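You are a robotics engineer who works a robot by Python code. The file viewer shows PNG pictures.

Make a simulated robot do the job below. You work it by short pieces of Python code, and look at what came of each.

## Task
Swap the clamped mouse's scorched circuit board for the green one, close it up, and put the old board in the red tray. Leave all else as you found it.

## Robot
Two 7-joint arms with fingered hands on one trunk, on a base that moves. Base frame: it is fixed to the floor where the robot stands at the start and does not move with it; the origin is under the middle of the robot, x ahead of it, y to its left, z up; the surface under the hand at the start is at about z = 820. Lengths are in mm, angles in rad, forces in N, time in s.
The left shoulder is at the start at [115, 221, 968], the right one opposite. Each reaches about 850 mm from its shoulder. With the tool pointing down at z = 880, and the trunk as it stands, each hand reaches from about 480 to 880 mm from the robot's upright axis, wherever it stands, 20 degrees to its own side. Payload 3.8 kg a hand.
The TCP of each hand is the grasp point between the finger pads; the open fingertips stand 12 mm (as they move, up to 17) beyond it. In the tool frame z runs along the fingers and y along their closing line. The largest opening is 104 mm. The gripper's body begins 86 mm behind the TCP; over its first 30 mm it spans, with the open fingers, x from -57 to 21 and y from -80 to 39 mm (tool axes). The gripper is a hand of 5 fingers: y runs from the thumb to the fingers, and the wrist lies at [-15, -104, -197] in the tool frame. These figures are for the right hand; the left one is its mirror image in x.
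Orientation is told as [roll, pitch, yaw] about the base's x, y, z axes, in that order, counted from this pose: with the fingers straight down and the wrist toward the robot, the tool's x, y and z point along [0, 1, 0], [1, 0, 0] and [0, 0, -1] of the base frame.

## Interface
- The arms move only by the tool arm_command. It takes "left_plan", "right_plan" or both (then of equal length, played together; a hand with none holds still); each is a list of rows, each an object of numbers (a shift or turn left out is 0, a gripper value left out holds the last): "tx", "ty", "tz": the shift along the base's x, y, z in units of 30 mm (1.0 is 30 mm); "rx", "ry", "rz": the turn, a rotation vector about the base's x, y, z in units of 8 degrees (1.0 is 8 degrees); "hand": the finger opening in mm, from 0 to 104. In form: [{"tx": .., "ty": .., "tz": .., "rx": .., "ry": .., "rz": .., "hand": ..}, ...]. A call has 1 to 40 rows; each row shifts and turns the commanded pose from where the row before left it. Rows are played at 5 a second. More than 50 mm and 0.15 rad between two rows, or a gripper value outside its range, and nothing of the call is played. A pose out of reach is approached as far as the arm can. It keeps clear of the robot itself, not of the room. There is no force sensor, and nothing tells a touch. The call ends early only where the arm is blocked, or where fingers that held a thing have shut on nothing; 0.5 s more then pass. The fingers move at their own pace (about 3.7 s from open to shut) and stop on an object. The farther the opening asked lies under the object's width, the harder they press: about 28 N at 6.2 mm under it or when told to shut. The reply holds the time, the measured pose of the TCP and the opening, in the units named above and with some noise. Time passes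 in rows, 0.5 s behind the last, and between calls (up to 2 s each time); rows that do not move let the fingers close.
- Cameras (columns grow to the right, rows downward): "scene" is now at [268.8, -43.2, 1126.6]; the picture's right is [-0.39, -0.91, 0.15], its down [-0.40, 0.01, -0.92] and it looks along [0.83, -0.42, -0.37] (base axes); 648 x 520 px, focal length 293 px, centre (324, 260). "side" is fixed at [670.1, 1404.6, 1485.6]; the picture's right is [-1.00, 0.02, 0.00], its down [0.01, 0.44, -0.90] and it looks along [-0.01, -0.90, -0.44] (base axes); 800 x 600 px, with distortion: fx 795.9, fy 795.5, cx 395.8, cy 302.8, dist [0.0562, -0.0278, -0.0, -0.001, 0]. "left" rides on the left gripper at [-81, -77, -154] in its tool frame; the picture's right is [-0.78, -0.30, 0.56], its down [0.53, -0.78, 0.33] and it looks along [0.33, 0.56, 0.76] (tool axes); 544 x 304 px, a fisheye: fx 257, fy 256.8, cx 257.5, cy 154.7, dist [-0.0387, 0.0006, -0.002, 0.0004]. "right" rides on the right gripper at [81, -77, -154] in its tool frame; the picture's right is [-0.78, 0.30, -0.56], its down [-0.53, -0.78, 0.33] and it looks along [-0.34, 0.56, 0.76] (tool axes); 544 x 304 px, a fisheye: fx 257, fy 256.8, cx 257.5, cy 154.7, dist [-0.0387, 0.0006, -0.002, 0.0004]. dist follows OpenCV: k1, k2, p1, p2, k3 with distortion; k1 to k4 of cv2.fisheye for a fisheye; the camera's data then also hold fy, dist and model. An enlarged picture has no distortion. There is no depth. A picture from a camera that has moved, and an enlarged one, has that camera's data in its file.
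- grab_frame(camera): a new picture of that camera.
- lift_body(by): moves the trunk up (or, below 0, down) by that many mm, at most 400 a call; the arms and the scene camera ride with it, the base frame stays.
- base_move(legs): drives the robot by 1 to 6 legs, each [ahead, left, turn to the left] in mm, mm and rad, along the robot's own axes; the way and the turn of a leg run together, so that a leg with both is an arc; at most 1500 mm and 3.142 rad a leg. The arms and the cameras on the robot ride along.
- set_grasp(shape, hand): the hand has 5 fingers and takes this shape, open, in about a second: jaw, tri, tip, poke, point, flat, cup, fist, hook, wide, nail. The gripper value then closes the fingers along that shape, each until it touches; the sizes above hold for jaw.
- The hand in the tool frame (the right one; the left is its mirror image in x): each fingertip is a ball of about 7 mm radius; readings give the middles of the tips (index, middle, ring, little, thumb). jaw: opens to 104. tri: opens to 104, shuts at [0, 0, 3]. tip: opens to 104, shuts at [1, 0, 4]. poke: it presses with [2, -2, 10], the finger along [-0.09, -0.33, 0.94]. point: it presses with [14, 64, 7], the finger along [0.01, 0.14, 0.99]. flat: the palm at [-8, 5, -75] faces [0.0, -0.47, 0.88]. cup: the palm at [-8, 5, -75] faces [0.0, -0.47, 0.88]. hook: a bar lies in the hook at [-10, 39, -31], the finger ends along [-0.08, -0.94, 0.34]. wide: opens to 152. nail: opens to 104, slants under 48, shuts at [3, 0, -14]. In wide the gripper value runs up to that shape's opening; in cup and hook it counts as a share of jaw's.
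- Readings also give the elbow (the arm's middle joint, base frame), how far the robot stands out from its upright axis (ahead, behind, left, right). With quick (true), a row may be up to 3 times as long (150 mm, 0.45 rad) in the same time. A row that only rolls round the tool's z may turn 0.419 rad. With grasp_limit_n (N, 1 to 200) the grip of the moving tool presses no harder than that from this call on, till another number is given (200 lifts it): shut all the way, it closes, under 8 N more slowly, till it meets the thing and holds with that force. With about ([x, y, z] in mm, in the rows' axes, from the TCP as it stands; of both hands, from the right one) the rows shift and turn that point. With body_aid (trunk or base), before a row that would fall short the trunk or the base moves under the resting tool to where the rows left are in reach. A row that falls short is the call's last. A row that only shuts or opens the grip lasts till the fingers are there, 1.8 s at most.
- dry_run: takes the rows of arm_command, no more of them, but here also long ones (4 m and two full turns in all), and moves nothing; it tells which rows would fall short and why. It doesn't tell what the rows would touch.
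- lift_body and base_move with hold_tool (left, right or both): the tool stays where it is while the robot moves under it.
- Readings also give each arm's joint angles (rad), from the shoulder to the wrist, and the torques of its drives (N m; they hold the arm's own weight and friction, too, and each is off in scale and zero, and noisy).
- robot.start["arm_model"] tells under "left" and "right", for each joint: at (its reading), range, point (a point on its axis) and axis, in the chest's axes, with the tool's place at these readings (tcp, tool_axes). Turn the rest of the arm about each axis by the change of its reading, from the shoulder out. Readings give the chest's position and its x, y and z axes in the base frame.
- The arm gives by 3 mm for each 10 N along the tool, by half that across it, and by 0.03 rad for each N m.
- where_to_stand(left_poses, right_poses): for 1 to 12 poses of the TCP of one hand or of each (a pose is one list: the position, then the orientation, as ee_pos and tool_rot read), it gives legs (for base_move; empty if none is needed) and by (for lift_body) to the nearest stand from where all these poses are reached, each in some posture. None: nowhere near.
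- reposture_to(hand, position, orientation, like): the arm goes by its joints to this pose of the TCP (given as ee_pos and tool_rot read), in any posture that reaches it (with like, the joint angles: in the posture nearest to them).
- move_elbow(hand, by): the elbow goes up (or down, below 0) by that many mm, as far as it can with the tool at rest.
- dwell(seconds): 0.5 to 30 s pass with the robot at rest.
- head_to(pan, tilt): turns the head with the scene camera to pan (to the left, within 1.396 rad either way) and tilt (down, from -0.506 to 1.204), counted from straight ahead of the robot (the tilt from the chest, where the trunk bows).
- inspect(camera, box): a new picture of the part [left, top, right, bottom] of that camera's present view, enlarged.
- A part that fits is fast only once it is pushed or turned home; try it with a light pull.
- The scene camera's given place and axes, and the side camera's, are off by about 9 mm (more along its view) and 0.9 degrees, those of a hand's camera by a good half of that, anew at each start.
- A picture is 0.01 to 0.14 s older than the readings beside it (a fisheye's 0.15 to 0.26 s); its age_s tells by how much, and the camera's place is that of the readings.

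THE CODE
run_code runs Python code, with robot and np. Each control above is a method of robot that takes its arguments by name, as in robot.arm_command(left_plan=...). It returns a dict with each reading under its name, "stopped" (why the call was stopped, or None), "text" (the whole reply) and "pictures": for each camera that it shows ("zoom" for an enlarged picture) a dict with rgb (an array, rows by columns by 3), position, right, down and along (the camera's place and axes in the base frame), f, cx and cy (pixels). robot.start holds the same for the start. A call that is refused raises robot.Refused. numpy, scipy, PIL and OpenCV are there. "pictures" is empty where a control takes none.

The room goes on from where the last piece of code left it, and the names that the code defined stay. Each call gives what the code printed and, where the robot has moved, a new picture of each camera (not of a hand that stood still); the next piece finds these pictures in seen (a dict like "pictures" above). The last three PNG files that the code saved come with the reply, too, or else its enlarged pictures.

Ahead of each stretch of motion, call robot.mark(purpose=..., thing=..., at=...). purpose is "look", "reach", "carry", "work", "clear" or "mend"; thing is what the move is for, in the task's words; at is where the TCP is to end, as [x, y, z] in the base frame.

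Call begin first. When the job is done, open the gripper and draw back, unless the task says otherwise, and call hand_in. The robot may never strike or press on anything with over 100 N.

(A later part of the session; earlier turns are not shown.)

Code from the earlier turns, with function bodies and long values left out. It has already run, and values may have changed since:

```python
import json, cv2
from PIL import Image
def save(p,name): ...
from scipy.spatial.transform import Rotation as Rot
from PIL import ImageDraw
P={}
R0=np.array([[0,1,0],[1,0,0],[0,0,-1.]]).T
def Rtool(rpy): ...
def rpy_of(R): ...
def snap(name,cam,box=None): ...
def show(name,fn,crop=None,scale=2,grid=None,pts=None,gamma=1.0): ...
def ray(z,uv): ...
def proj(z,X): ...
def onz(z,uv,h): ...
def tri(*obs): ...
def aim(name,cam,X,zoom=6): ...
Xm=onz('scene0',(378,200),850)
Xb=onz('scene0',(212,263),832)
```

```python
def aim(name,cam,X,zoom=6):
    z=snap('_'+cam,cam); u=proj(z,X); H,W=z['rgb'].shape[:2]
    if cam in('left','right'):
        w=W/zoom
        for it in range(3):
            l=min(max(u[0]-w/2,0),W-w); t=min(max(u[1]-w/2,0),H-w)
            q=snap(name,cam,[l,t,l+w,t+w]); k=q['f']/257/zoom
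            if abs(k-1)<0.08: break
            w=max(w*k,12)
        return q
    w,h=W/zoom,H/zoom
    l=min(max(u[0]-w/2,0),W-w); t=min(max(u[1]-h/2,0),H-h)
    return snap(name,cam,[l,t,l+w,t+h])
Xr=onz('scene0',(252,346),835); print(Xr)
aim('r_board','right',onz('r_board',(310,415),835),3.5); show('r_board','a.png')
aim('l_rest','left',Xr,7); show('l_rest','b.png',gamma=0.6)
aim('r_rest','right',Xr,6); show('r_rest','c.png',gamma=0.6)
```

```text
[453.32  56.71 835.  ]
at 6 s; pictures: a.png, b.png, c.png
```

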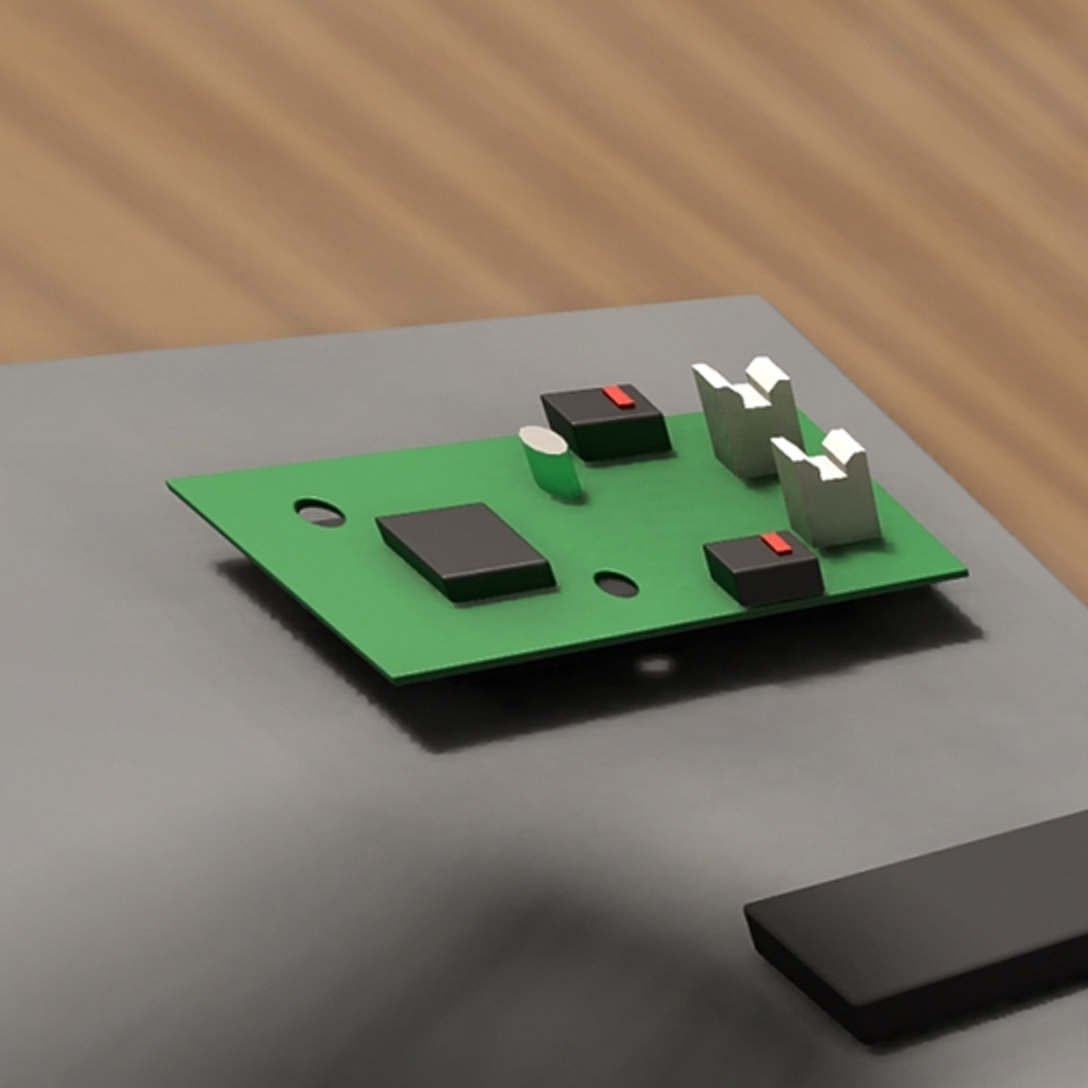

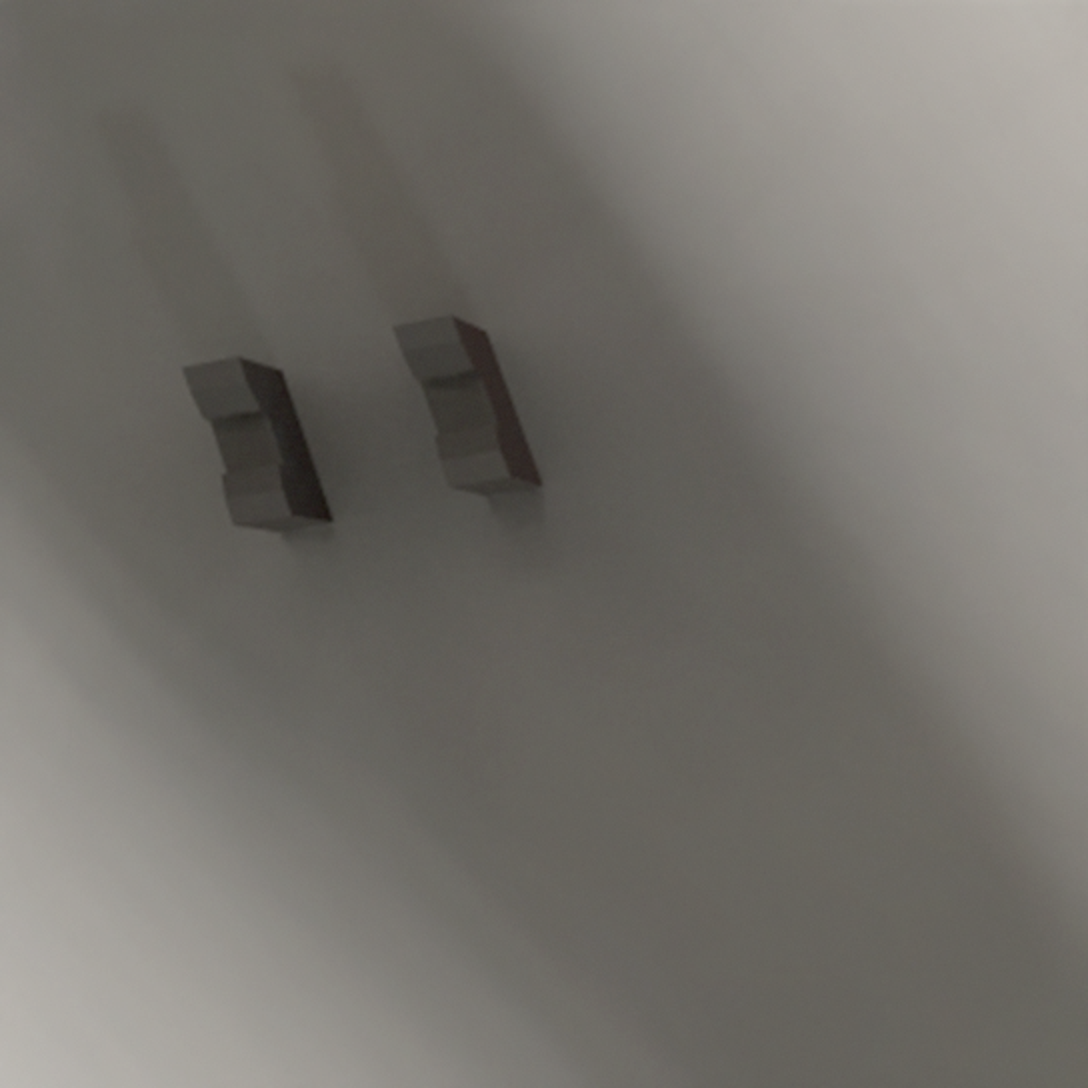

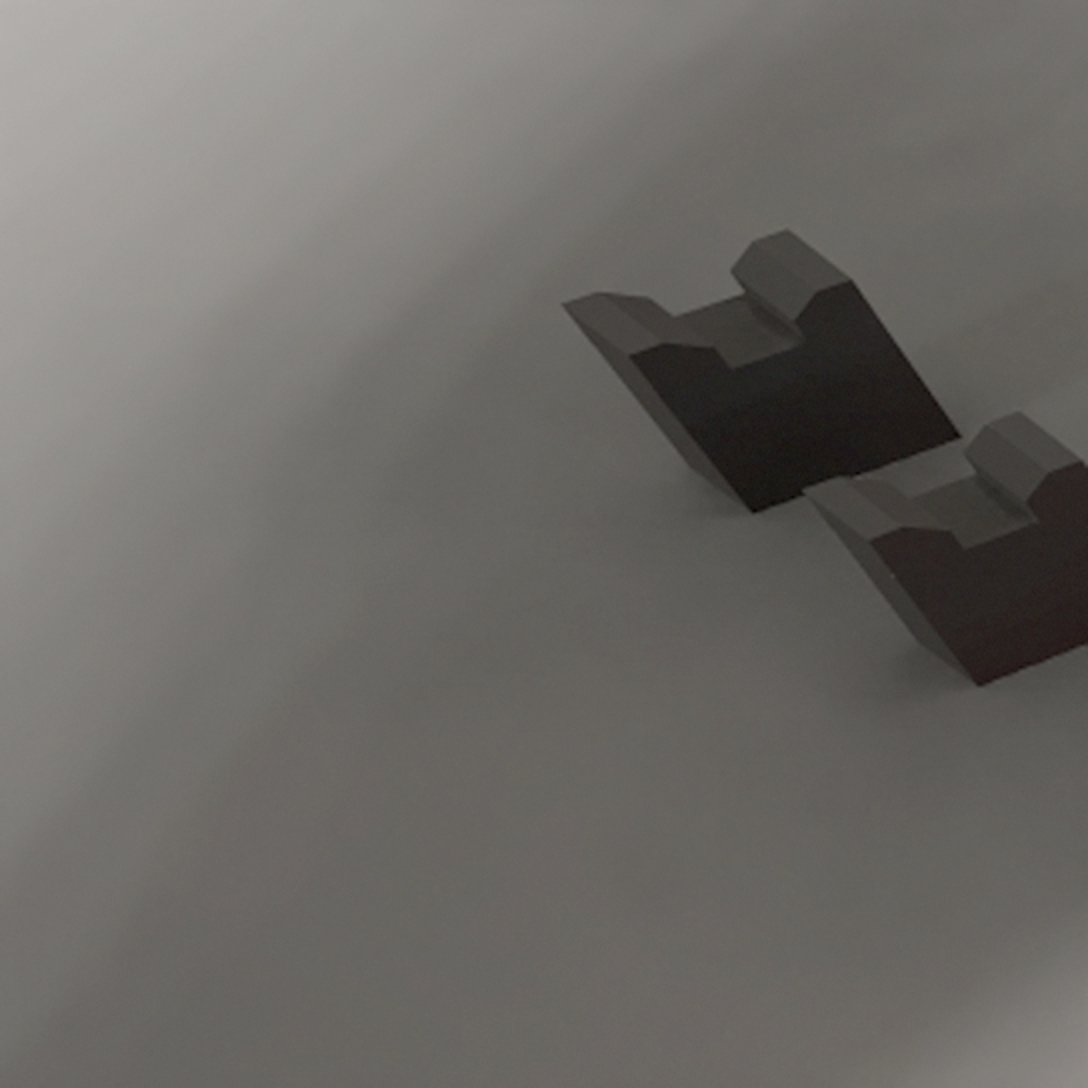

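```python
from scipy.optimize import least_squares
OBS={}
def ob(pic,s=2,**kw):
    for k,v in kw.items(): OBS[(pic,k)]=np.array(v,float)/s
ob('s_mouse',sLf=(351,444),sLn=(374,510),sRn=(900,497),bLfo=(290,423),bLno=(327,545),bRfo=(896,410),bRno=(970,529),wRL=(597,225),wRR=(657,223),wFL=(561,199))
ob('d_mouse',sLf=(319,722),sLn=(462,720),bLfo=(258,745),bLno=(522,743),wFL=(133,482),wFR=(136,461),wRL=(290,446),wRR=(292,426))
ob('l_mouse',sLf=(167,479),sLn=(222,525),sRn=(596,221),bLfo=(114,494),bLno=(214,577),bRfo=(533,141),bRno=(669,211),wFL=(211,188),wFR=(250,155),wRR=(310,167),wRL=(270,204))
ob('r_mouse',sLf=(553,393),sLn=(510,448),sRf=(871,660),sRn=(838,720),bLfo=(535,346),bLno=(451,447),bRfo=(911,665),bRno=(853,772),wFL=(810,349),wFR=(845,378),wRL=(785,386),wRR=(821,416))
ob('s_board',gA=(262,715),gB=(511,597),gRL=(141,781),gRR=(436,817),gFR=(738,367),gredL=(396,419),gredR=(613,442),gcap=(382,499),matFL=(343,304),kNL=(859,812),kNR=(1033,833),kFR=(1190,499),kFL=(1035,482))
ob('d_board',gA=(580,673),gB=(438,604),gFL=(92,656),gFR=(134,555),gredL=(275,615),gredR=(306,533),gcap=(382,607),kFL=(276,451),kFR=(296,396),kNR=(674,428),kNL=(659,484),rRfr=(1237,351),rRnr=(1306,356),rLbnl=(1291,504))
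ob('l_board',gA=(348,817),gB=(438,597),gRL=(311,924),gRR=(551,849),gFR=(426,253),gredL=(232,491),gredR=(413,420),gcap=(288,581),matFL=(54,329),kFL=(755,229),kFR=(901,168),kNR=(1039,612),kNL=(877,667))
ob('r_board',gA=(320,512),gB=(616,584),gRL=(165,481),gRR=(393,679),gFR=(968,570),gredL=(618,395),gredR=(776,541),gcap=(543,440),matFL=(758,294),kNL=(743,906),kNR=(858,1008))
ob('s_rest',rLnl=(479,471),rLnr=(524,477),rLfl=(525,366),rLfr=(571,373),rLbnr=(555,593),rLbfr=(598,490),rLbnl=(511,587),rRnl=(648,496),rRnr=(694,502),rRfl=(690,390),rRfr=(736,396),rRbnr=(719,617),rRbfr=(759,512))
ob('l_rest',rLfl=(183,368),rLfr=(241,357),rLnl=(233,524),rLnr=(291,515),rLbnr=(333,521),rLbfr=(283,372),rRfl=(393,327),rRfr=(453,316),rRnl=(449,486),rRnr=(511,477),rRbnr=(543,485),rRbfr=(487,333))
ob('r_rest',rLnl=(562,304),rLnr=(629,355),rLfl=(787,229),rLfr=(852,280),rLbnr=(753,513),rLbfr=(961,436),rRnl=(802,490),rRnr=(870,541),rRfl=(1018,411),rRbnr=(979,686))
ob('d_mouse',matFR=(1541,600))
ob('scene0',s=1,matFR=(433.5,264.5),matNL=(81,386.5),matNR=(472,455))
ob('side0',s=1,matNR=(525,259.5),matNL=(518,341))
LEVEL=[['sLf','sLn','sRn','sRf'],['bLfo','bLno','bRfo','bRno'],['gA','gB','gRL','gRR','gFR','gFL'],['kNL','kNR','kFR','kFL'],['matFL','matFR','matNL','matNR','rLbnr','rLbfr','rLbnl','rRbnr','rRbfr'],['rLnl','rLnr','rLfl','rLfr','rRnl','rRnr','rRfl','rRfr']]
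CAMS=['scene','side','left','right']
CAL={c:np.zeros(6) for c in CAMS}; STA={}; PT={}
def skey(z): return (z['cam'],z.get('st',0))
def cor(z,cal=None,sta=None):
    z=P[z] if isinstance(z,str) else z
    c=(CAL if cal is None else cal)[z['cam']]+(STA if sta is None else sta).get(skey(z),0)
    R=np.array([z['right'],z['down'],z['along']]).T
    R2=R@cv2.Rodrigues(c[3:]*1e-3)[0]
    q=dict(z); q['position']=z['position']+R@c[:3]; q['right'],q['down'],q['along']=R2.T
    return q
EXTRA=[]
def BA(verbose=True):
    global CAL,STA,PT
    names=sorted({k for _,k in OBS}); pics=sorted({p for p,_ in OBS}); sts=sorted({skey(P[p]) for p in pics if P[p]['cam']!='side'})
    for n in names:
        if n not in PT:
            o=[(cor(p),v) for (p,k),v in OBS.items() if k==n]
            PT[n]=tri(*o)[0] if len({skey(a) for a,_ in o})>1 else onz(o[0][0],o[0][1],840)
    x0=np.r_[np.concatenate([CAL[c] for c in CAMS]),np.concatenate([STA.get(s,np.zeros(6)) for s in sts]),np.concatenate([PT[n] for n in names])]
    byp={p:[k for (q,k) in OBS if q==p] for p in pics}
    def un(x):
        cal={c:x[6*i:6*i+6] for i,c in enumerate(CAMS)}; o=24
        sta={s:x[o+6*i:o+6*i+6] for i,s in enumerate(sts)}; o+=6*len(sts)
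        return cal,sta,{n:x[o+3*i:o+3*i+3] for i,n in enumerate(names)}
    def f(x,rep=False):
        cal,sta,pt=un(x); r=[]
        for p in pics:
            e=np.atleast_2d(proj(cor(p,cal,sta),[pt[k] for k in byp[p]]))-np.array([OBS[(p,k)] for k in byp[p]])
            if rep: print(p,'rms %.2f'%np.sqrt((e**2).mean()),[(k,ee.round(1).tolist()) for k,ee in zip(byp[p],e) if np.abs(ee).max()>1.8])
            r.append(e.ravel()/0.8)
        for c in CAMS: r.append(cal[c]/(np.array([5,5,8,9,9,9.]) if c in('scene','side') else np.array([3,3,4,5,5,5.])))
        for s in sts: r.append(sta[s]/(np.array([.7,.7,.7,1.5,1.5,1.5]) if s[0]=='scene' else np.array([.3,.3,.3,1,1,1])))
        for g in LEVEL:
            zz=np.array([pt[k][2] for k in g if k in pt]); r.append((zz-zz.mean())/0.15)
        for e in EXTRA: r.append(np.atleast_1d(e(cal,sta,pt)))
        r.append((x-x0)*1e-3)
        return np.concatenate(r)
    s=least_squares(f,x0,loss='soft_l1',f_scale=2,max_nfev=40)
    CAL,STA,pt=un(s.x); PT.update(pt)
    if verbose:
        f(s.x,True); sd=np.sqrt(np.diag(np.linalg.inv(s.jac.T@s.jac)))
        for i,c in enumerate(CAMS): print(c,CAL[c],'+-',sd[6*i:6*i+6])
BA()
for k,v in PT.items(): print(k,v)
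```

```text
d_board rms 0.35 []
d_mouse rms 0.34 []
l_board rms 0.28 []
l_mouse rms 0.38 []
l_rest rms 0.26 []
r_board rms 0.29 []
r_mouse rms 0.29 []
r_rest rms 0.25 []
s_board rms 0.29 []
s_mouse rms 0.34 []
s_rest rms 0.25 []
scene0 rms 0.29 []
side0 rms 0.34 []
scene [-0.8  -0.29  9.07  5.39 -3.92  5.76] +- [2.16 2.27 2.81 2.25 2.93 2.52]
side [-1.92  3.81  2.47 -2.24 10.02 -2.58] +- [4.08 3.48 7.51 1.73 2.66 2.06]
left [ 0.12 -2.52 -1.63  3.63 -3.33 -9.19] +- [2.09 2.14 2.59 2.65 3.04 2.51]
right [-1.51  1.51 -5.02 -0.22  2.07 -3.89] +- [2.26 2.2  2.73 2.55 2.25 2.73]
bLfo [824.05 -83.85 834.32]
bLno [779.61 -84.91 834.29]
bRfo [ 826.67 -188.05  834.32]
bRno [ 782.43 -188.99  834.31]
gA [578.12 148.99 830.4 ]
gB [598.19 126.22 830.42]
gFL [650.73 142.38 830.36]
gFR [643.8  108.47 830.32]
gRL [567.79 159.08 830.33]
gRR [560.92 125.58 830.31]
gcap [607.49 141.74 838.07]
gredL [623.56 144.33 838.06]
gredR [617.95 117.21 838.12]
kFL [620.85  68.5  828.34]
kFR [617.03  49.19 828.37]
kNL [561.93  80.58 828.34]
kNR [558.09  61.15 828.31]
matFL [676.79 169.62 818.71]
matFR [ 603.49 -184.42  818.69]
matNL [431.1  218.86 818.74]
matNR [ 358.59 -133.21  818.72]
rLbfr [471.29  64.18 818.69]
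rLbnl [461.19  70.32 818.78]
rLbnr [460.47  66.39 818.71]
rLfl [472.13  68.22 835.77]
rLfr [471.25  64.07 835.78]
rLnl [461.28  70.44 835.74]
rLnr [460.44  66.39 835.75]
rRbfr [468.18  49.3  818.72]
rRbnr [457.39  51.52 818.73]
rRfl [469.03  53.37 835.77]
rRfr [468.19  49.25 835.75]
rRnl [458.17  55.6  835.77]
rRnr [457.34  51.46 835.74]
sLf [814.58 -92.91 834.98]
sLn [790.43 -93.54 834.97]
sRf [ 817.01 -179.55  834.98]
sRn [ 792.68 -180.29  834.99]
wFL [ 848.11 -130.84  863.53]
wFR [ 848.44 -140.26  863.65]
wRL [ 821.03 -131.4   869.88]
wRR [ 821.49 -141.    869.96]
at 6 s; pictures: none, as the robot has not moved
```

```python
zt=813
for nm,uv in dict(nearR=(618,490),near1=(100,518),farR=(412,182),farL=(20,186)).items(): print(nm,onz(cor('scene0'),uv,zt))
for nm,uv in dict(nearR=(527,244),near1=(686,591),farR=(267,244),farL=(154,598),cardNR=(575,538),cardFR=(402,358)).items(): print(nm,onz(cor('side0'),uv,zt))
h=np.pi/2
print(robot.where_to_stand(right_poses=[[803,-136,848,0,0,h],[803,-136,920,0,0,h],[606,134,832,0,0,h-0.2],[490,-90,840,0,0,h]])['text'])
print(robot.where_to_stand(right_poses=[[803,-136,848,0,0,h],[803,-136,920,0,0,h],[606,134,832,0,0,h-0.2],[490,-90,840,0,0,h]],left_poses=[[835,-136,857,0,0,0],[835,-136,900,0,0,0]])['text'])
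print(robot.where_to_stand(right_poses=[[835,-136,857,0,0,0],[465,60,835,0,0,-0.2]])['text'])
snap('t1','side',[480,250,800,600]); show('t1','a.png',scale=1.5,gamma=0.6)
show('right0','b.png',scale=2.5,gamma=0.7)
```

```text
nearR [ 332.02 -239.15  813.  ]
near1 [332.73 151.24 813.  ]
farR [ 910.75 -241.9   813.  ]
farL [907.95 628.42 813.  ]
nearR [ 337.07 -235.25  813.  ]
near1 [336.47 765.87 813.  ]
farR [ 913.63 -238.99  813.  ]
farL [911.36 765.98 813.  ]
cardNR [438.7  684.51 813.  ]
cardFR [630.44 262.72 813.  ]
legs: None
by: None
legs: None
by: None
legs: [[0.0, 0.0, 0.524]]
by: 0.0
at 6 s; pictures: scene, side, a.png, b.png
```

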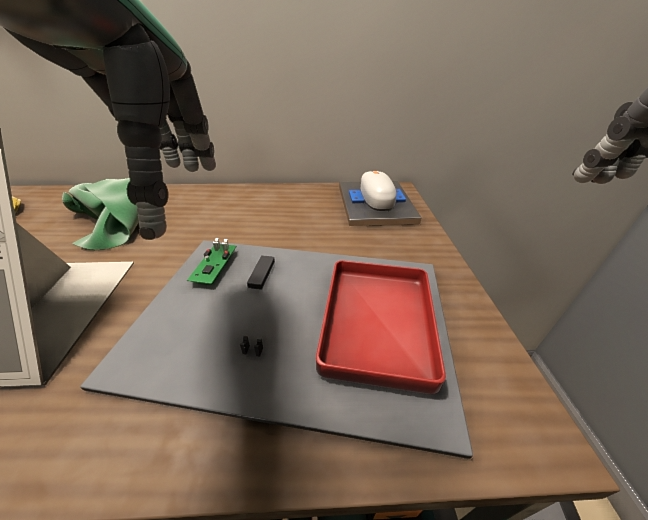

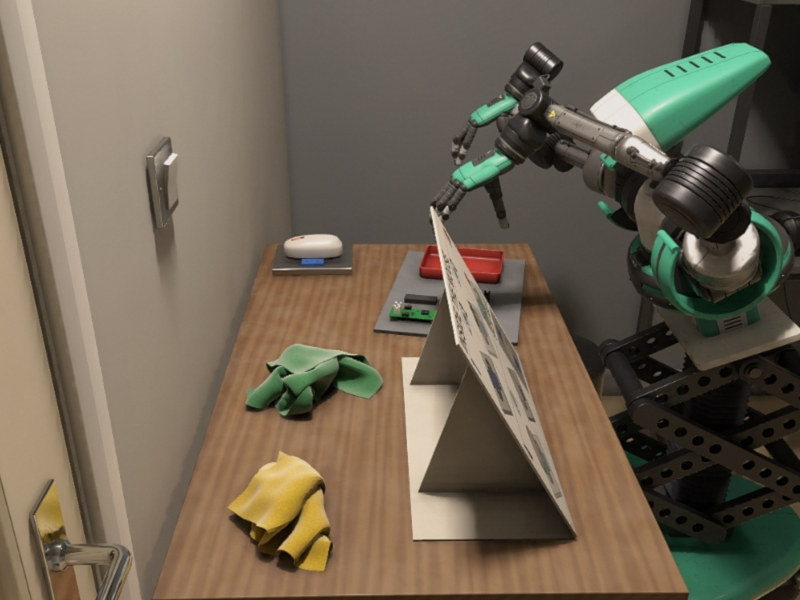

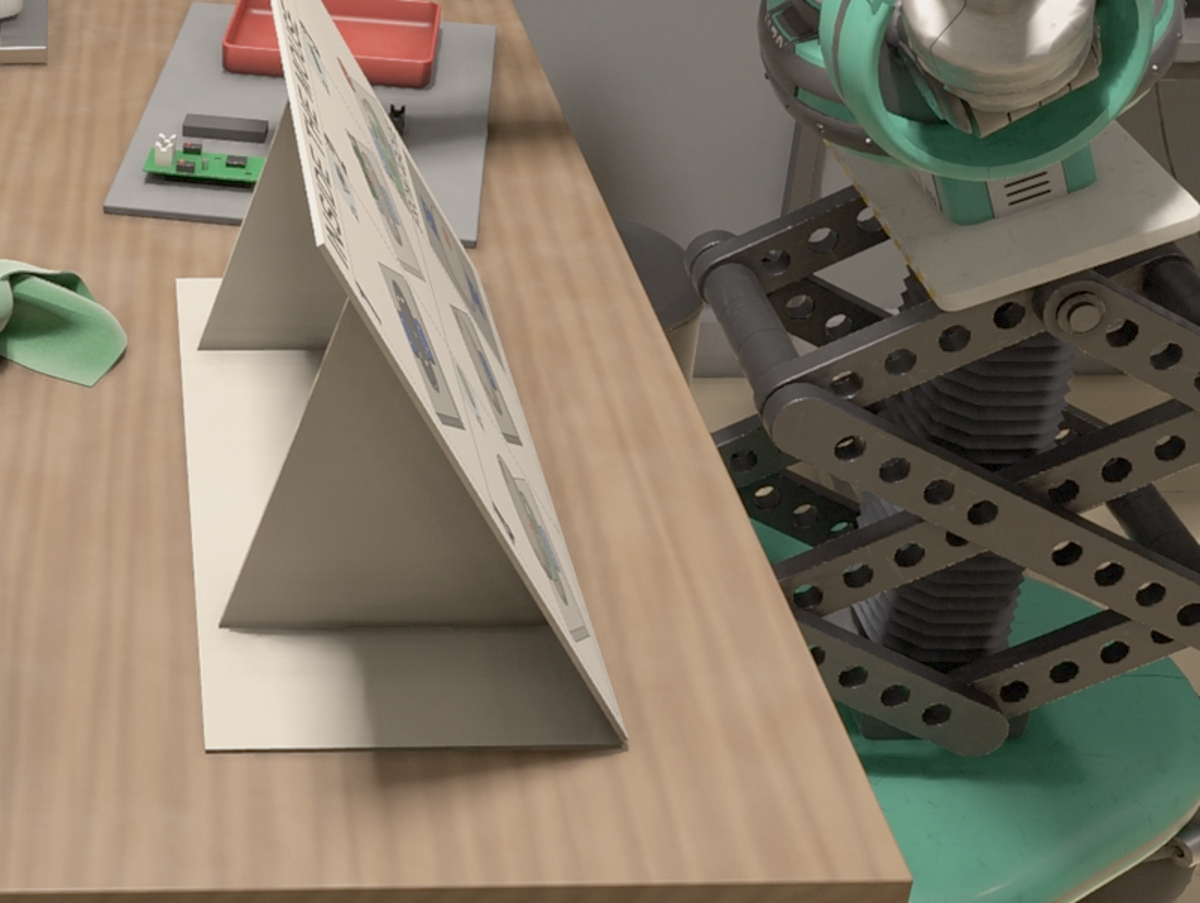

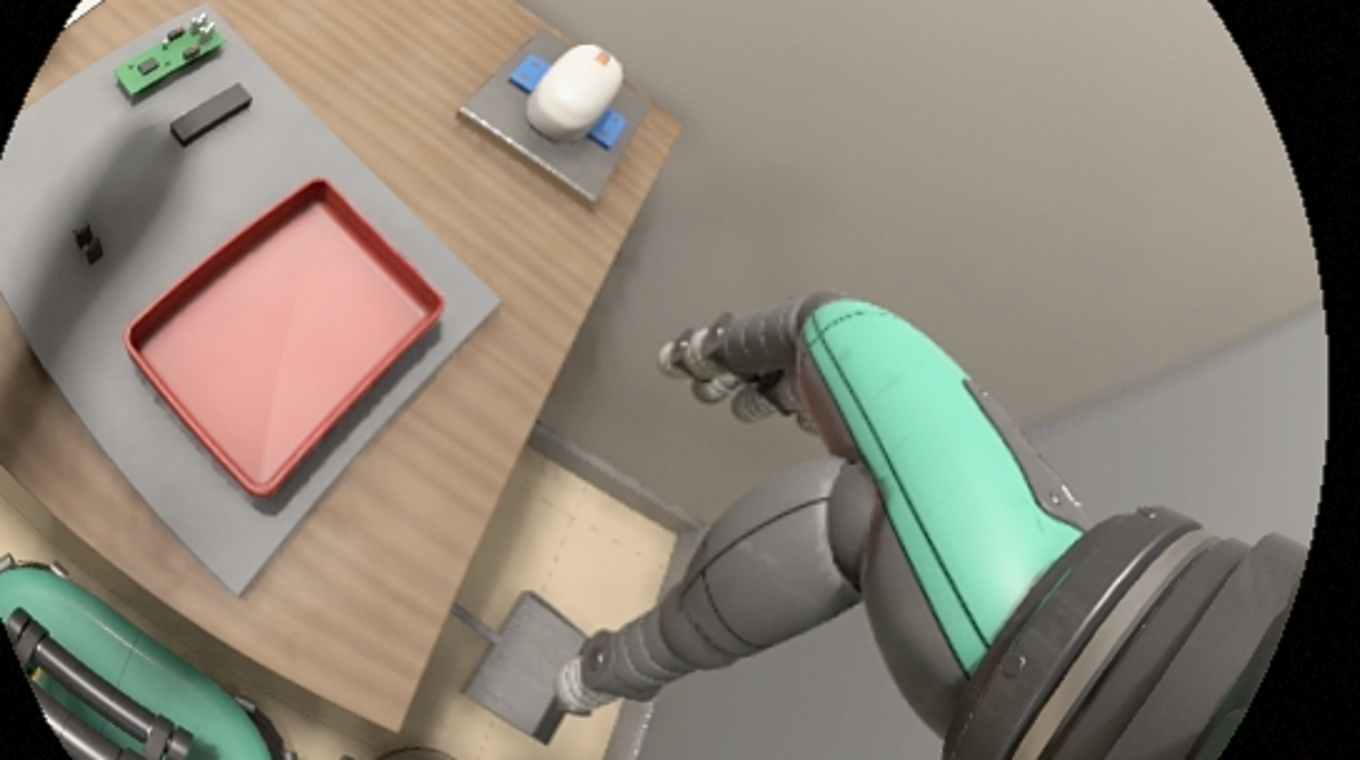

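```python
for nm,uv,zz in [('plate',(212,267),10),('corner',(272,213),0),('wallR',(243,304),0),('wallF',(211,177),0),('base1',(60,256),250),('base2',(20,228),250),('base3',(100,288),250),('bin',(165,299),350),('sciss',(35,275),700)]: print(nm,onz(cor('right0'),uv,zz))
AM=robot.start['arm_model']
def fk(hand,q,chest,full=False):
    m=AM[hand]; R=np.eye(3); t=np.zeros(3); pts=[]; axs=[]
    for i in range(7):
        p=np.array(m['point'][i]); a=np.array(m['axis'][i]); a=a/np.linalg.norm(a)
        pts.append(R@p+t); axs.append(R@a)
        Ri=cv2.Rodrigues(a*(q[i]-m['at'][i]))[0]
        t=t+R@(p-Ri@p); R=R@Ri
    cp,cR=chest
    pos=cR@(R@np.array(m['tcp'])+t)+cp; Rt=cR@R@np.array(m['tool_axes']).T
    if full: return pos,Rt,np.array(pts)@cR.T+cp,np.array(axs)@cR.T
    return pos,Rt
def chest_of(r): return np.array(r['chest position']),np.array(r['chest axes']).T
C0=chest_of(robot.start)
print(fk('right',robot.start['right_joint angles'],C0,True))
def ik(hand,pos,R,chest,q0=None,n=8,seed=0):
    m=AM[hand]; lo,hi=np.array(m['range']).T; rng=np.random.default_rng(seed); best=None
    for k in range(n):
        q=np.clip(np.array(q0 if q0 is not None else m['at'],float),lo+1e-3,hi-1e-3) if k==0 else rng.uniform(lo,hi)
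        def f(q):
            p,Rt=fk(hand,q,chest); return np.r_[p-pos,200*Rot.from_matrix(Rt@R.T).as_rotvec()]
        def J(q):
            p,Rt,pts,axs=fk(hand,q,chest,True); return np.r_[np.cross(axs,p-pts).T,200*axs.T]
        s=least_squares(f,q,J,bounds=(lo,hi),max_nfev=60)
        e=np.linalg.norm(s.fun)
        if best is None or e<best[0]: best=(e,s.x)
        if e<0.3: break
    return best
for p in [[803,-136,848],[606,134,832],[490,-90,840]]:
    for yaw in [0,0.8,h]:
        print(p,yaw,ik('right',np.array(p),Rtool([0,0,yaw]),C0), robot.where_to_stand(right_poses=[p+[0,0,yaw]])['text'].replace('\n',' '))
```

```text
plate [ 499.86 -645.25   10.  ]
corner [ 925.31 -876.99    0.  ]
wallR [ 375.78 -885.55    0.  ]
wallF [ 921.33 -461.16    0.  ]
base1 [232.61 -22.22 250.  ]
base2 [222.16 157.23 250.  ]
base3 [ 209.51 -192.9   250.  ]
bin [ 289.27 -389.22  350.  ]
sciss [232.87 -54.23 700.  ]
(array([ 438.17, -231.88, 1009.19]), array([[-0.,  1., -0.],
       [ 1.,  0., -0.],
       [-0., -0., -1.]]), array([[ 114.15, -152.2 ,  967.61],
       [ 114.15, -221.3 ,  967.61],
       [ 153.66, -299.36,  964.12],
       [ 262.2 , -474.35,  979.82],
       [ 299.24, -412.67, 1061.67],
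       [ 334.24, -246.88, 1206.69],
       [ 367.25, -246.89, 1162.67]]), array([[ 0.  , -1.  ,  0.  ],
       [-0.09,  0.  , -1.  ],
       [ 0.45, -0.89, -0.04],
       [-0.7 , -0.38,  0.6 ],
       [ 0.16,  0.74,  0.65],
       [-0.66,  0.57, -0.49],
       [ 0.6 ,  0.  , -0.8 ]]))
[803, -136, 848] 0 (np.float64(2.9853334993464536e-07), array([ 2.39,  0.18, -2.39,  0.8 ,  2.09, -0.84,  0.51])) legs: [[0.0, 0.0, 0.524]] by: 0.0
[803, -136, 848] 0.8 (np.float64(6.0182030936158), array([ 2.1 , -0.1 ,  1.87,  0.19, -1.37, -1.24, -0.94])) legs: [[0.0, 0.0, 0.524]] by: 0.0
[803, -136, 848] 1.5707963267948966 (np.float64(57.239743061780466), array([ 2.14, -0.04,  2.41,  0.19, -1.75, -1.45, -1.65])) legs: None by: None
[606, 134, 832] 0 (np.float64(6.5451806891249e-07), array([ 2.55, -0.11, -2.08,  1.36,  1.63, -1.07,  1.46])) legs: [[0.0, 75.0, 0.0]] by: 0.0
[606, 134, 832] 0.8 (np.float64(2.815277279724804), array([ 1.88,  0.17, -1.31,  1.43, -1.95,  1.21, -2.68])) legs: [[0.0, 75.0, 0.0]] by: 0.0
[606, 134, 832] 1.5707963267948966 (np.float64(1.2865097188628634), array([ 2.58, -0.19, -2.56,  1.04,  0.28,  0.91,  1.88])) legs: [[0.0, 0.0, 0.262]] by: 0.0
[490, -90, 840] 0 (np.float64(0.0007407004492624853), array([ 2.95,  0.67, -2.29,  2.32,  1.44, -1.03,  1.59])) legs: [] by: 0.0
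[490, -90, 840] 0.8 (np.float64(0.23741424257770022), array([ 1.6 ,  0.98, -0.96,  2.24, -1.78,  1.33, -2.75])) legs: [] by: 0.0
[490, -90, 840] 1.5707963267948966 (np.float64(6.34446300783424e-07), array([-0.31,  2.37,  0.73,  1.95, -0.48,  0.84,  2.1 ])) legs: [] by: 0.0
at 6 s; pictures: scene, side
```

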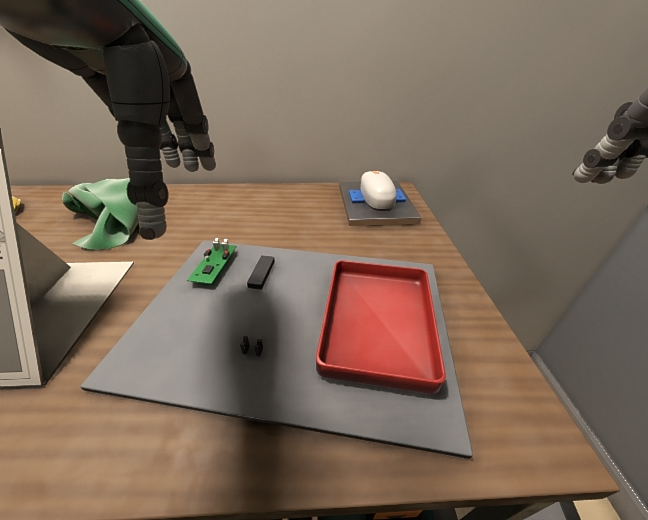

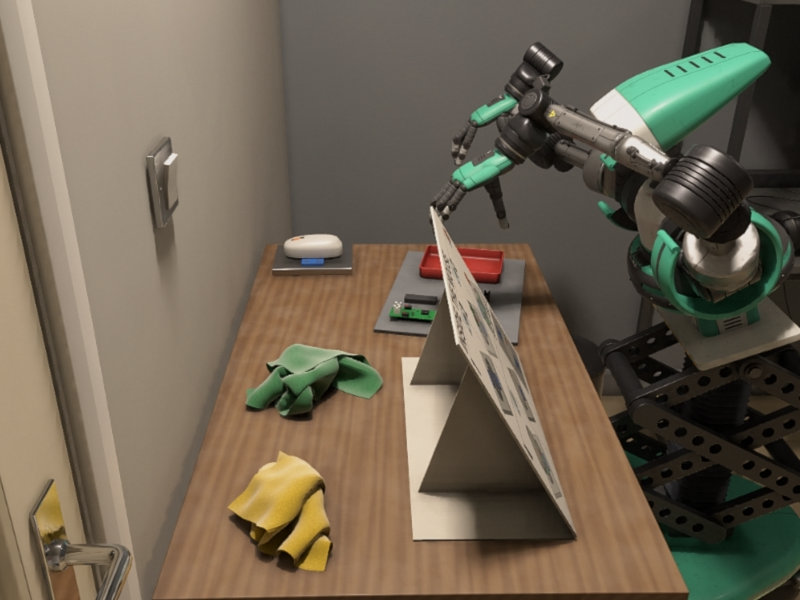

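```python
snap('t2','right',[0,190,130,304]); show('t2','a.png',scale=1.5,gamma=0.7)
snap('t3','right',[90,210,220,304]); show('t3','b.png',scale=1.5,gamma=0.7)
snap('t4','scene',[340,440,648,520]); show('t4','c.png',scale=1.5,gamma=0.6)
```

```text
at 6 s; pictures: a.png, b.png, c.png
```

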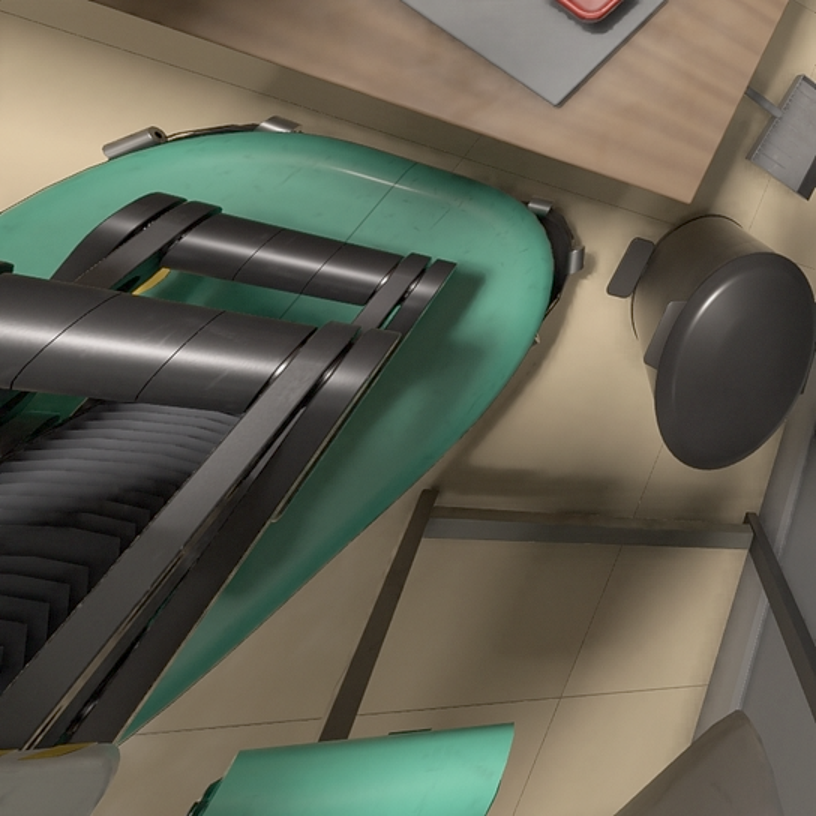

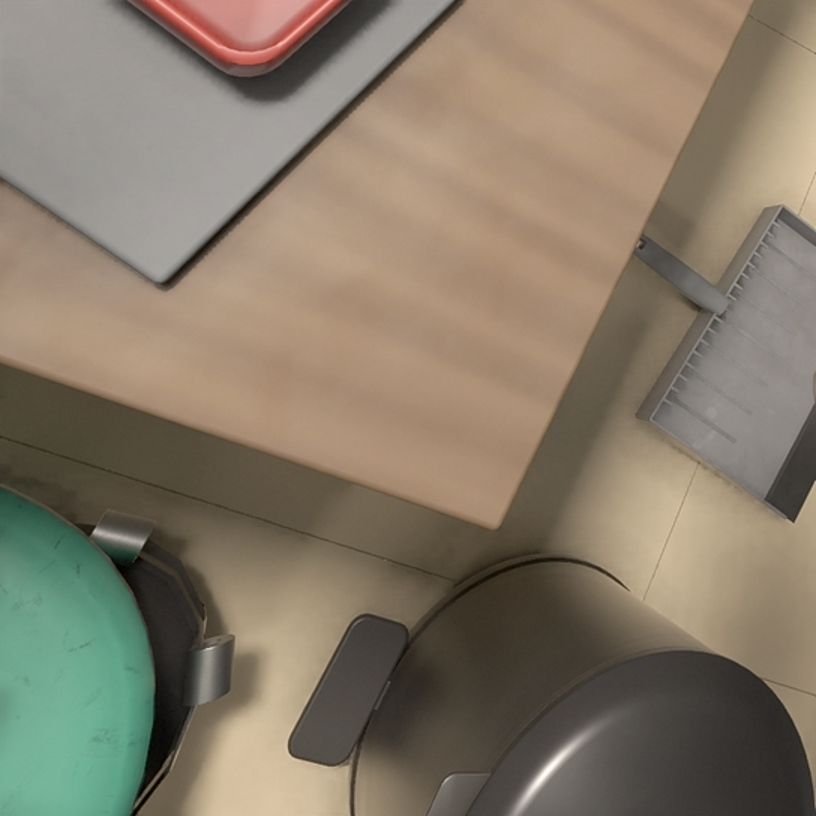

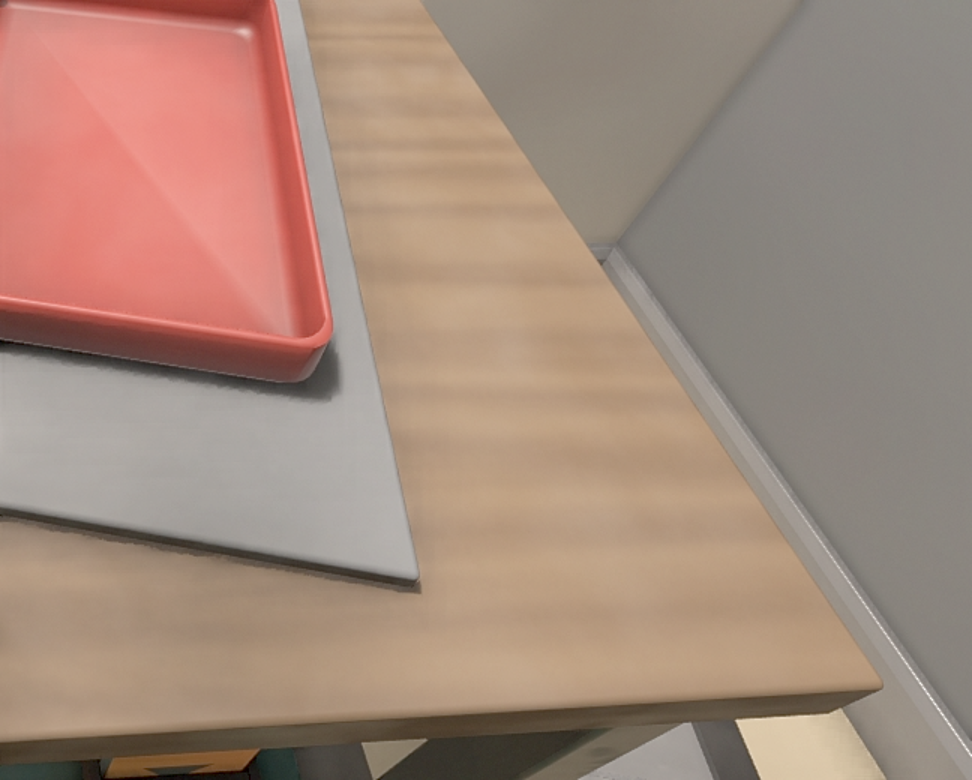

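```python
c2=cor('t2')
for nm,uv,zz in [('pedalA',(607,290),25),('pedalB',(635,238),25),('rollerR',(585,258),60),('rollerR2',(540,200),60),('rollerL',(105,147),60),('rollerL2',(280,117),60),('shelfleg',(423,490),0),('shelfleg2',(438,490),0),('basefront',(415,161),200),('baseright',(470,430),200),('baseright2',(300,590),200)]: print(nm,onz(c2,np.array(uv)/1.5,zz))
# scissor top bar: side camera ray cut with y planes
def ony(z,uv,y):
    o,d=ray(z,uv); return o+d*(y-o[1])/d[1]
def onx(z,uv,x):
    o,d=ray(z,uv); return o+d*(x-o[0])/d[0]
for y in (90,110,130):
    print(y,ony(cor('t1'),np.array((772,420))/1.5,y),ony(cor('t1'),np.array((686,255))/1.5,-y), ony(cor('t1'),np.array((940,308))/1.5,y))
print(ony(cor('t1'),np.array((758,40))/1.5,0))
for uv in [(337,261),(428,270),(446,384),(316,364)]: print('tray',onz(cor('scene0'),uv,842))
print(tri((cor('scene0'),(337,261)),(cor('right0'),(127.5,71.5))))
```

```text
pedalA [ 106.28 -377.55   25.  ]
pedalB [ 192.95 -378.23   25.  ]
rollerR [ 149.5  -304.73   60.  ]
rollerR2 [ 211.11 -178.8    60.  ]
rollerL [130.72 327.24  60.  ]
rollerL2 [214.76 212.3   60.  ]
shelfleg [-169.22 -275.18    0.  ]
shelfleg2 [-168.11 -294.93    0.  ]
basefront [230.43   4.05 200.  ]
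baseright [ -23.9  -266.06  200.  ]
baseright2 [-156.74 -193.65  200.  ]
90 [164.9   90.   584.28] [191.16 -90.   627.77] [ 52.    90.   683.68]
110 [172.62 110.   597.93] [ 184.72 -110.    616.34] [ 61.44 110.   695.82]
130 [180.34 130.   611.58] [ 178.28 -130.    604.92] [ 70.87 130.   707.96]
[188.18   0.   863.6 ]
tray [587.19 -39.79 842.  ]
tray [ 564.24 -158.73  842.  ]
tray [ 407.29 -123.5   842.  ]
tray [431.88  -7.21 842.  ]
(array([583.1 , -39.93, 844.4 ]), array([0.87, 0.87]))
at 6 s; pictures: none, as the robot has not moved
```

```python
def chest_at(x,y,th):
    Rz=Rot.from_euler('z',th).as_matrix(); return Rz@np.array([78.9,0,984.2])+[x,y,0],Rz@C0[1]
def Rg(yaw,tilt=0): return Rot.from_euler('y',-tilt).as_matrix()@Rtool([0,0,yaw])
def track(hand,q,chest,way,n=25):
    m=AM[hand]; lo,hi=np.array(m['range']).T; q=np.clip(np.array(q,float),lo,hi); out=[]
    p0,Ra=fk(hand,q,chest)
    for p1,Rb in way:
        rv=Rot.from_matrix(Rb@Ra.T).as_rotvec(); worst=0
        for t in np.linspace(0,1,n)[1:]:
            pt=p0+(np.array(p1)-p0)*t; Rt=Rot.from_rotvec(rv*t).as_matrix()@Ra
            for it in range(12):
                p,R,pts,axs=fk(hand,q,chest,True); J=np.r_[np.cross(axs,p-pts).T,200*axs.T]
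                e=np.r_[pt-p,200*Rot.from_matrix(Rt@R.T).as_rotvec()]
                Ji=J.T@np.linalg.inv(J@J.T+4*np.eye(6))
                g=0.1*(np.maximum(0,0.4-(q-lo))-np.maximum(0,0.4-(hi-q))) if it<6 else np.zeros(7)
                q=np.clip(q+Ji@e+(np.eye(7)-Ji@J)@g,lo,hi)
            worst=max(worst,np.linalg.norm(e))
        print(hand,p1,'err %.1f'%worst,'q',q,'elbow',pts[3].round(),'ext %.0f'%np.linalg.norm(pts[5]-pts[1]))
        p0,Ra=np.array(p1,float),Rb
    return q
qr=[1.868,1.108,-0.579,2.238,-1.621,2.004,-2.178]; ql=[2.948,0.771,-1.939,2.025,1.751,-1.36,1.187]
ch=chest_at(90,-30,-0.06)
track('right',qr,ch,[([803,-136,900],Rg(1.6,.26)),([803,-136,848],Rg(1.6,.26)),([670,-136,835],Rg(1.6,.26)),([835,-136,900],Rg(0.03)),([835,-136,857],Rg(0.03)),([800,-300,930],Rg(0.03))])
track('left',ql,ch,[([803,-136,900],Rg(0.03)),([803,-136,843],Rg(0.03)),([590,65,835],Rg(-0.2)),([606,134,835],Rg(-0.2)),([803,-136,843],Rg(0.03)),([590,65,835],Rg(-0.2)),([520,-90,835],Rg(-0.6))])
snap('t5','scene',[100,60,270,250]); show('t5','a.png',scale=1.5,gamma=0.5)
snap('t6','side',[420,90,540,240]); show('t6','b.png',scale=1.5,gamma=0.6)
```

```text
right [803, -136, 900] err 675.1 q [ 2.97 -0.4  -0.99  0.03 -1.65  2.01 -3.  ] elbow [ 315. -140. 1209.] ext 621
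right [803, -136, 848] err 1349.2 q [-1.15 -0.4  -2.57  0.03 -2.86 -2.01  3.  ] elbow [ -63. -113.  984.] ext 621
right [670, -136, 835] err 1218.3 q [-1.15 -0.4  -2.57  0.03 -2.86 -2.01  3.  ] elbow [ -63. -113.  984.] ext 621
right [835, -136, 900] err 1208.5 q [-1.15 -0.4  -2.57  0.03 -2.86 -2.01  3.  ] elbow [ -63. -113.  984.] ext 621
right [835, -136, 857] err 1216.7 q [-1.15 -0.4  -2.57  0.03 -2.86 -2.01  3.  ] elbow [ -63. -113.  984.] ext 621
right [800, -300, 930] err 1220.8 q [-1.15 -0.4  -2.57  0.03 -2.86 -2.01  3.  ] elbow [ -63. -113.  984.] ext 621
left [803, -136, 900] err 0.0 q [ 2.32 -0.03 -1.81  0.9   1.46 -1.27  1.06] elbow [ 489.  129. 1069.] ext 584
left [803, -136, 843] err 0.0 q [ 2.25 -0.01 -1.85  0.99  1.39 -1.21  1.16] elbow [ 498.  137. 1048.] ext 574
left [590, 65, 835] err 0.0 q [ 2.54  1.03 -1.94  2.37  1.26 -1.22  1.27] elbow [ 383.  411. 1057.] ext 291
left [606, 134, 835] err 0.0 q [ 2.56  1.28 -1.98  2.35  1.28 -1.19  1.  ] elbow [ 333.  449. 1023.] ext 295
left [803, -136, 843] err 0.0 q [ 2.25 -0.01 -1.86  0.99  1.4  -1.2   1.16] elbow [ 497.  137. 1049.] ext 574
left [590, 65, 835] err 0.0 q [ 2.55  1.03 -1.95  2.37  1.27 -1.22  1.27] elbow [ 383.  410. 1059.] ext 291
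left [520, -90, 835] err 0.0 q [ 2.49  0.57 -1.8   2.3   1.32 -1.1   1.32] elbow [ 454.  304. 1098.] ext 308
at 6 s; pictures: a.png, b.png
```

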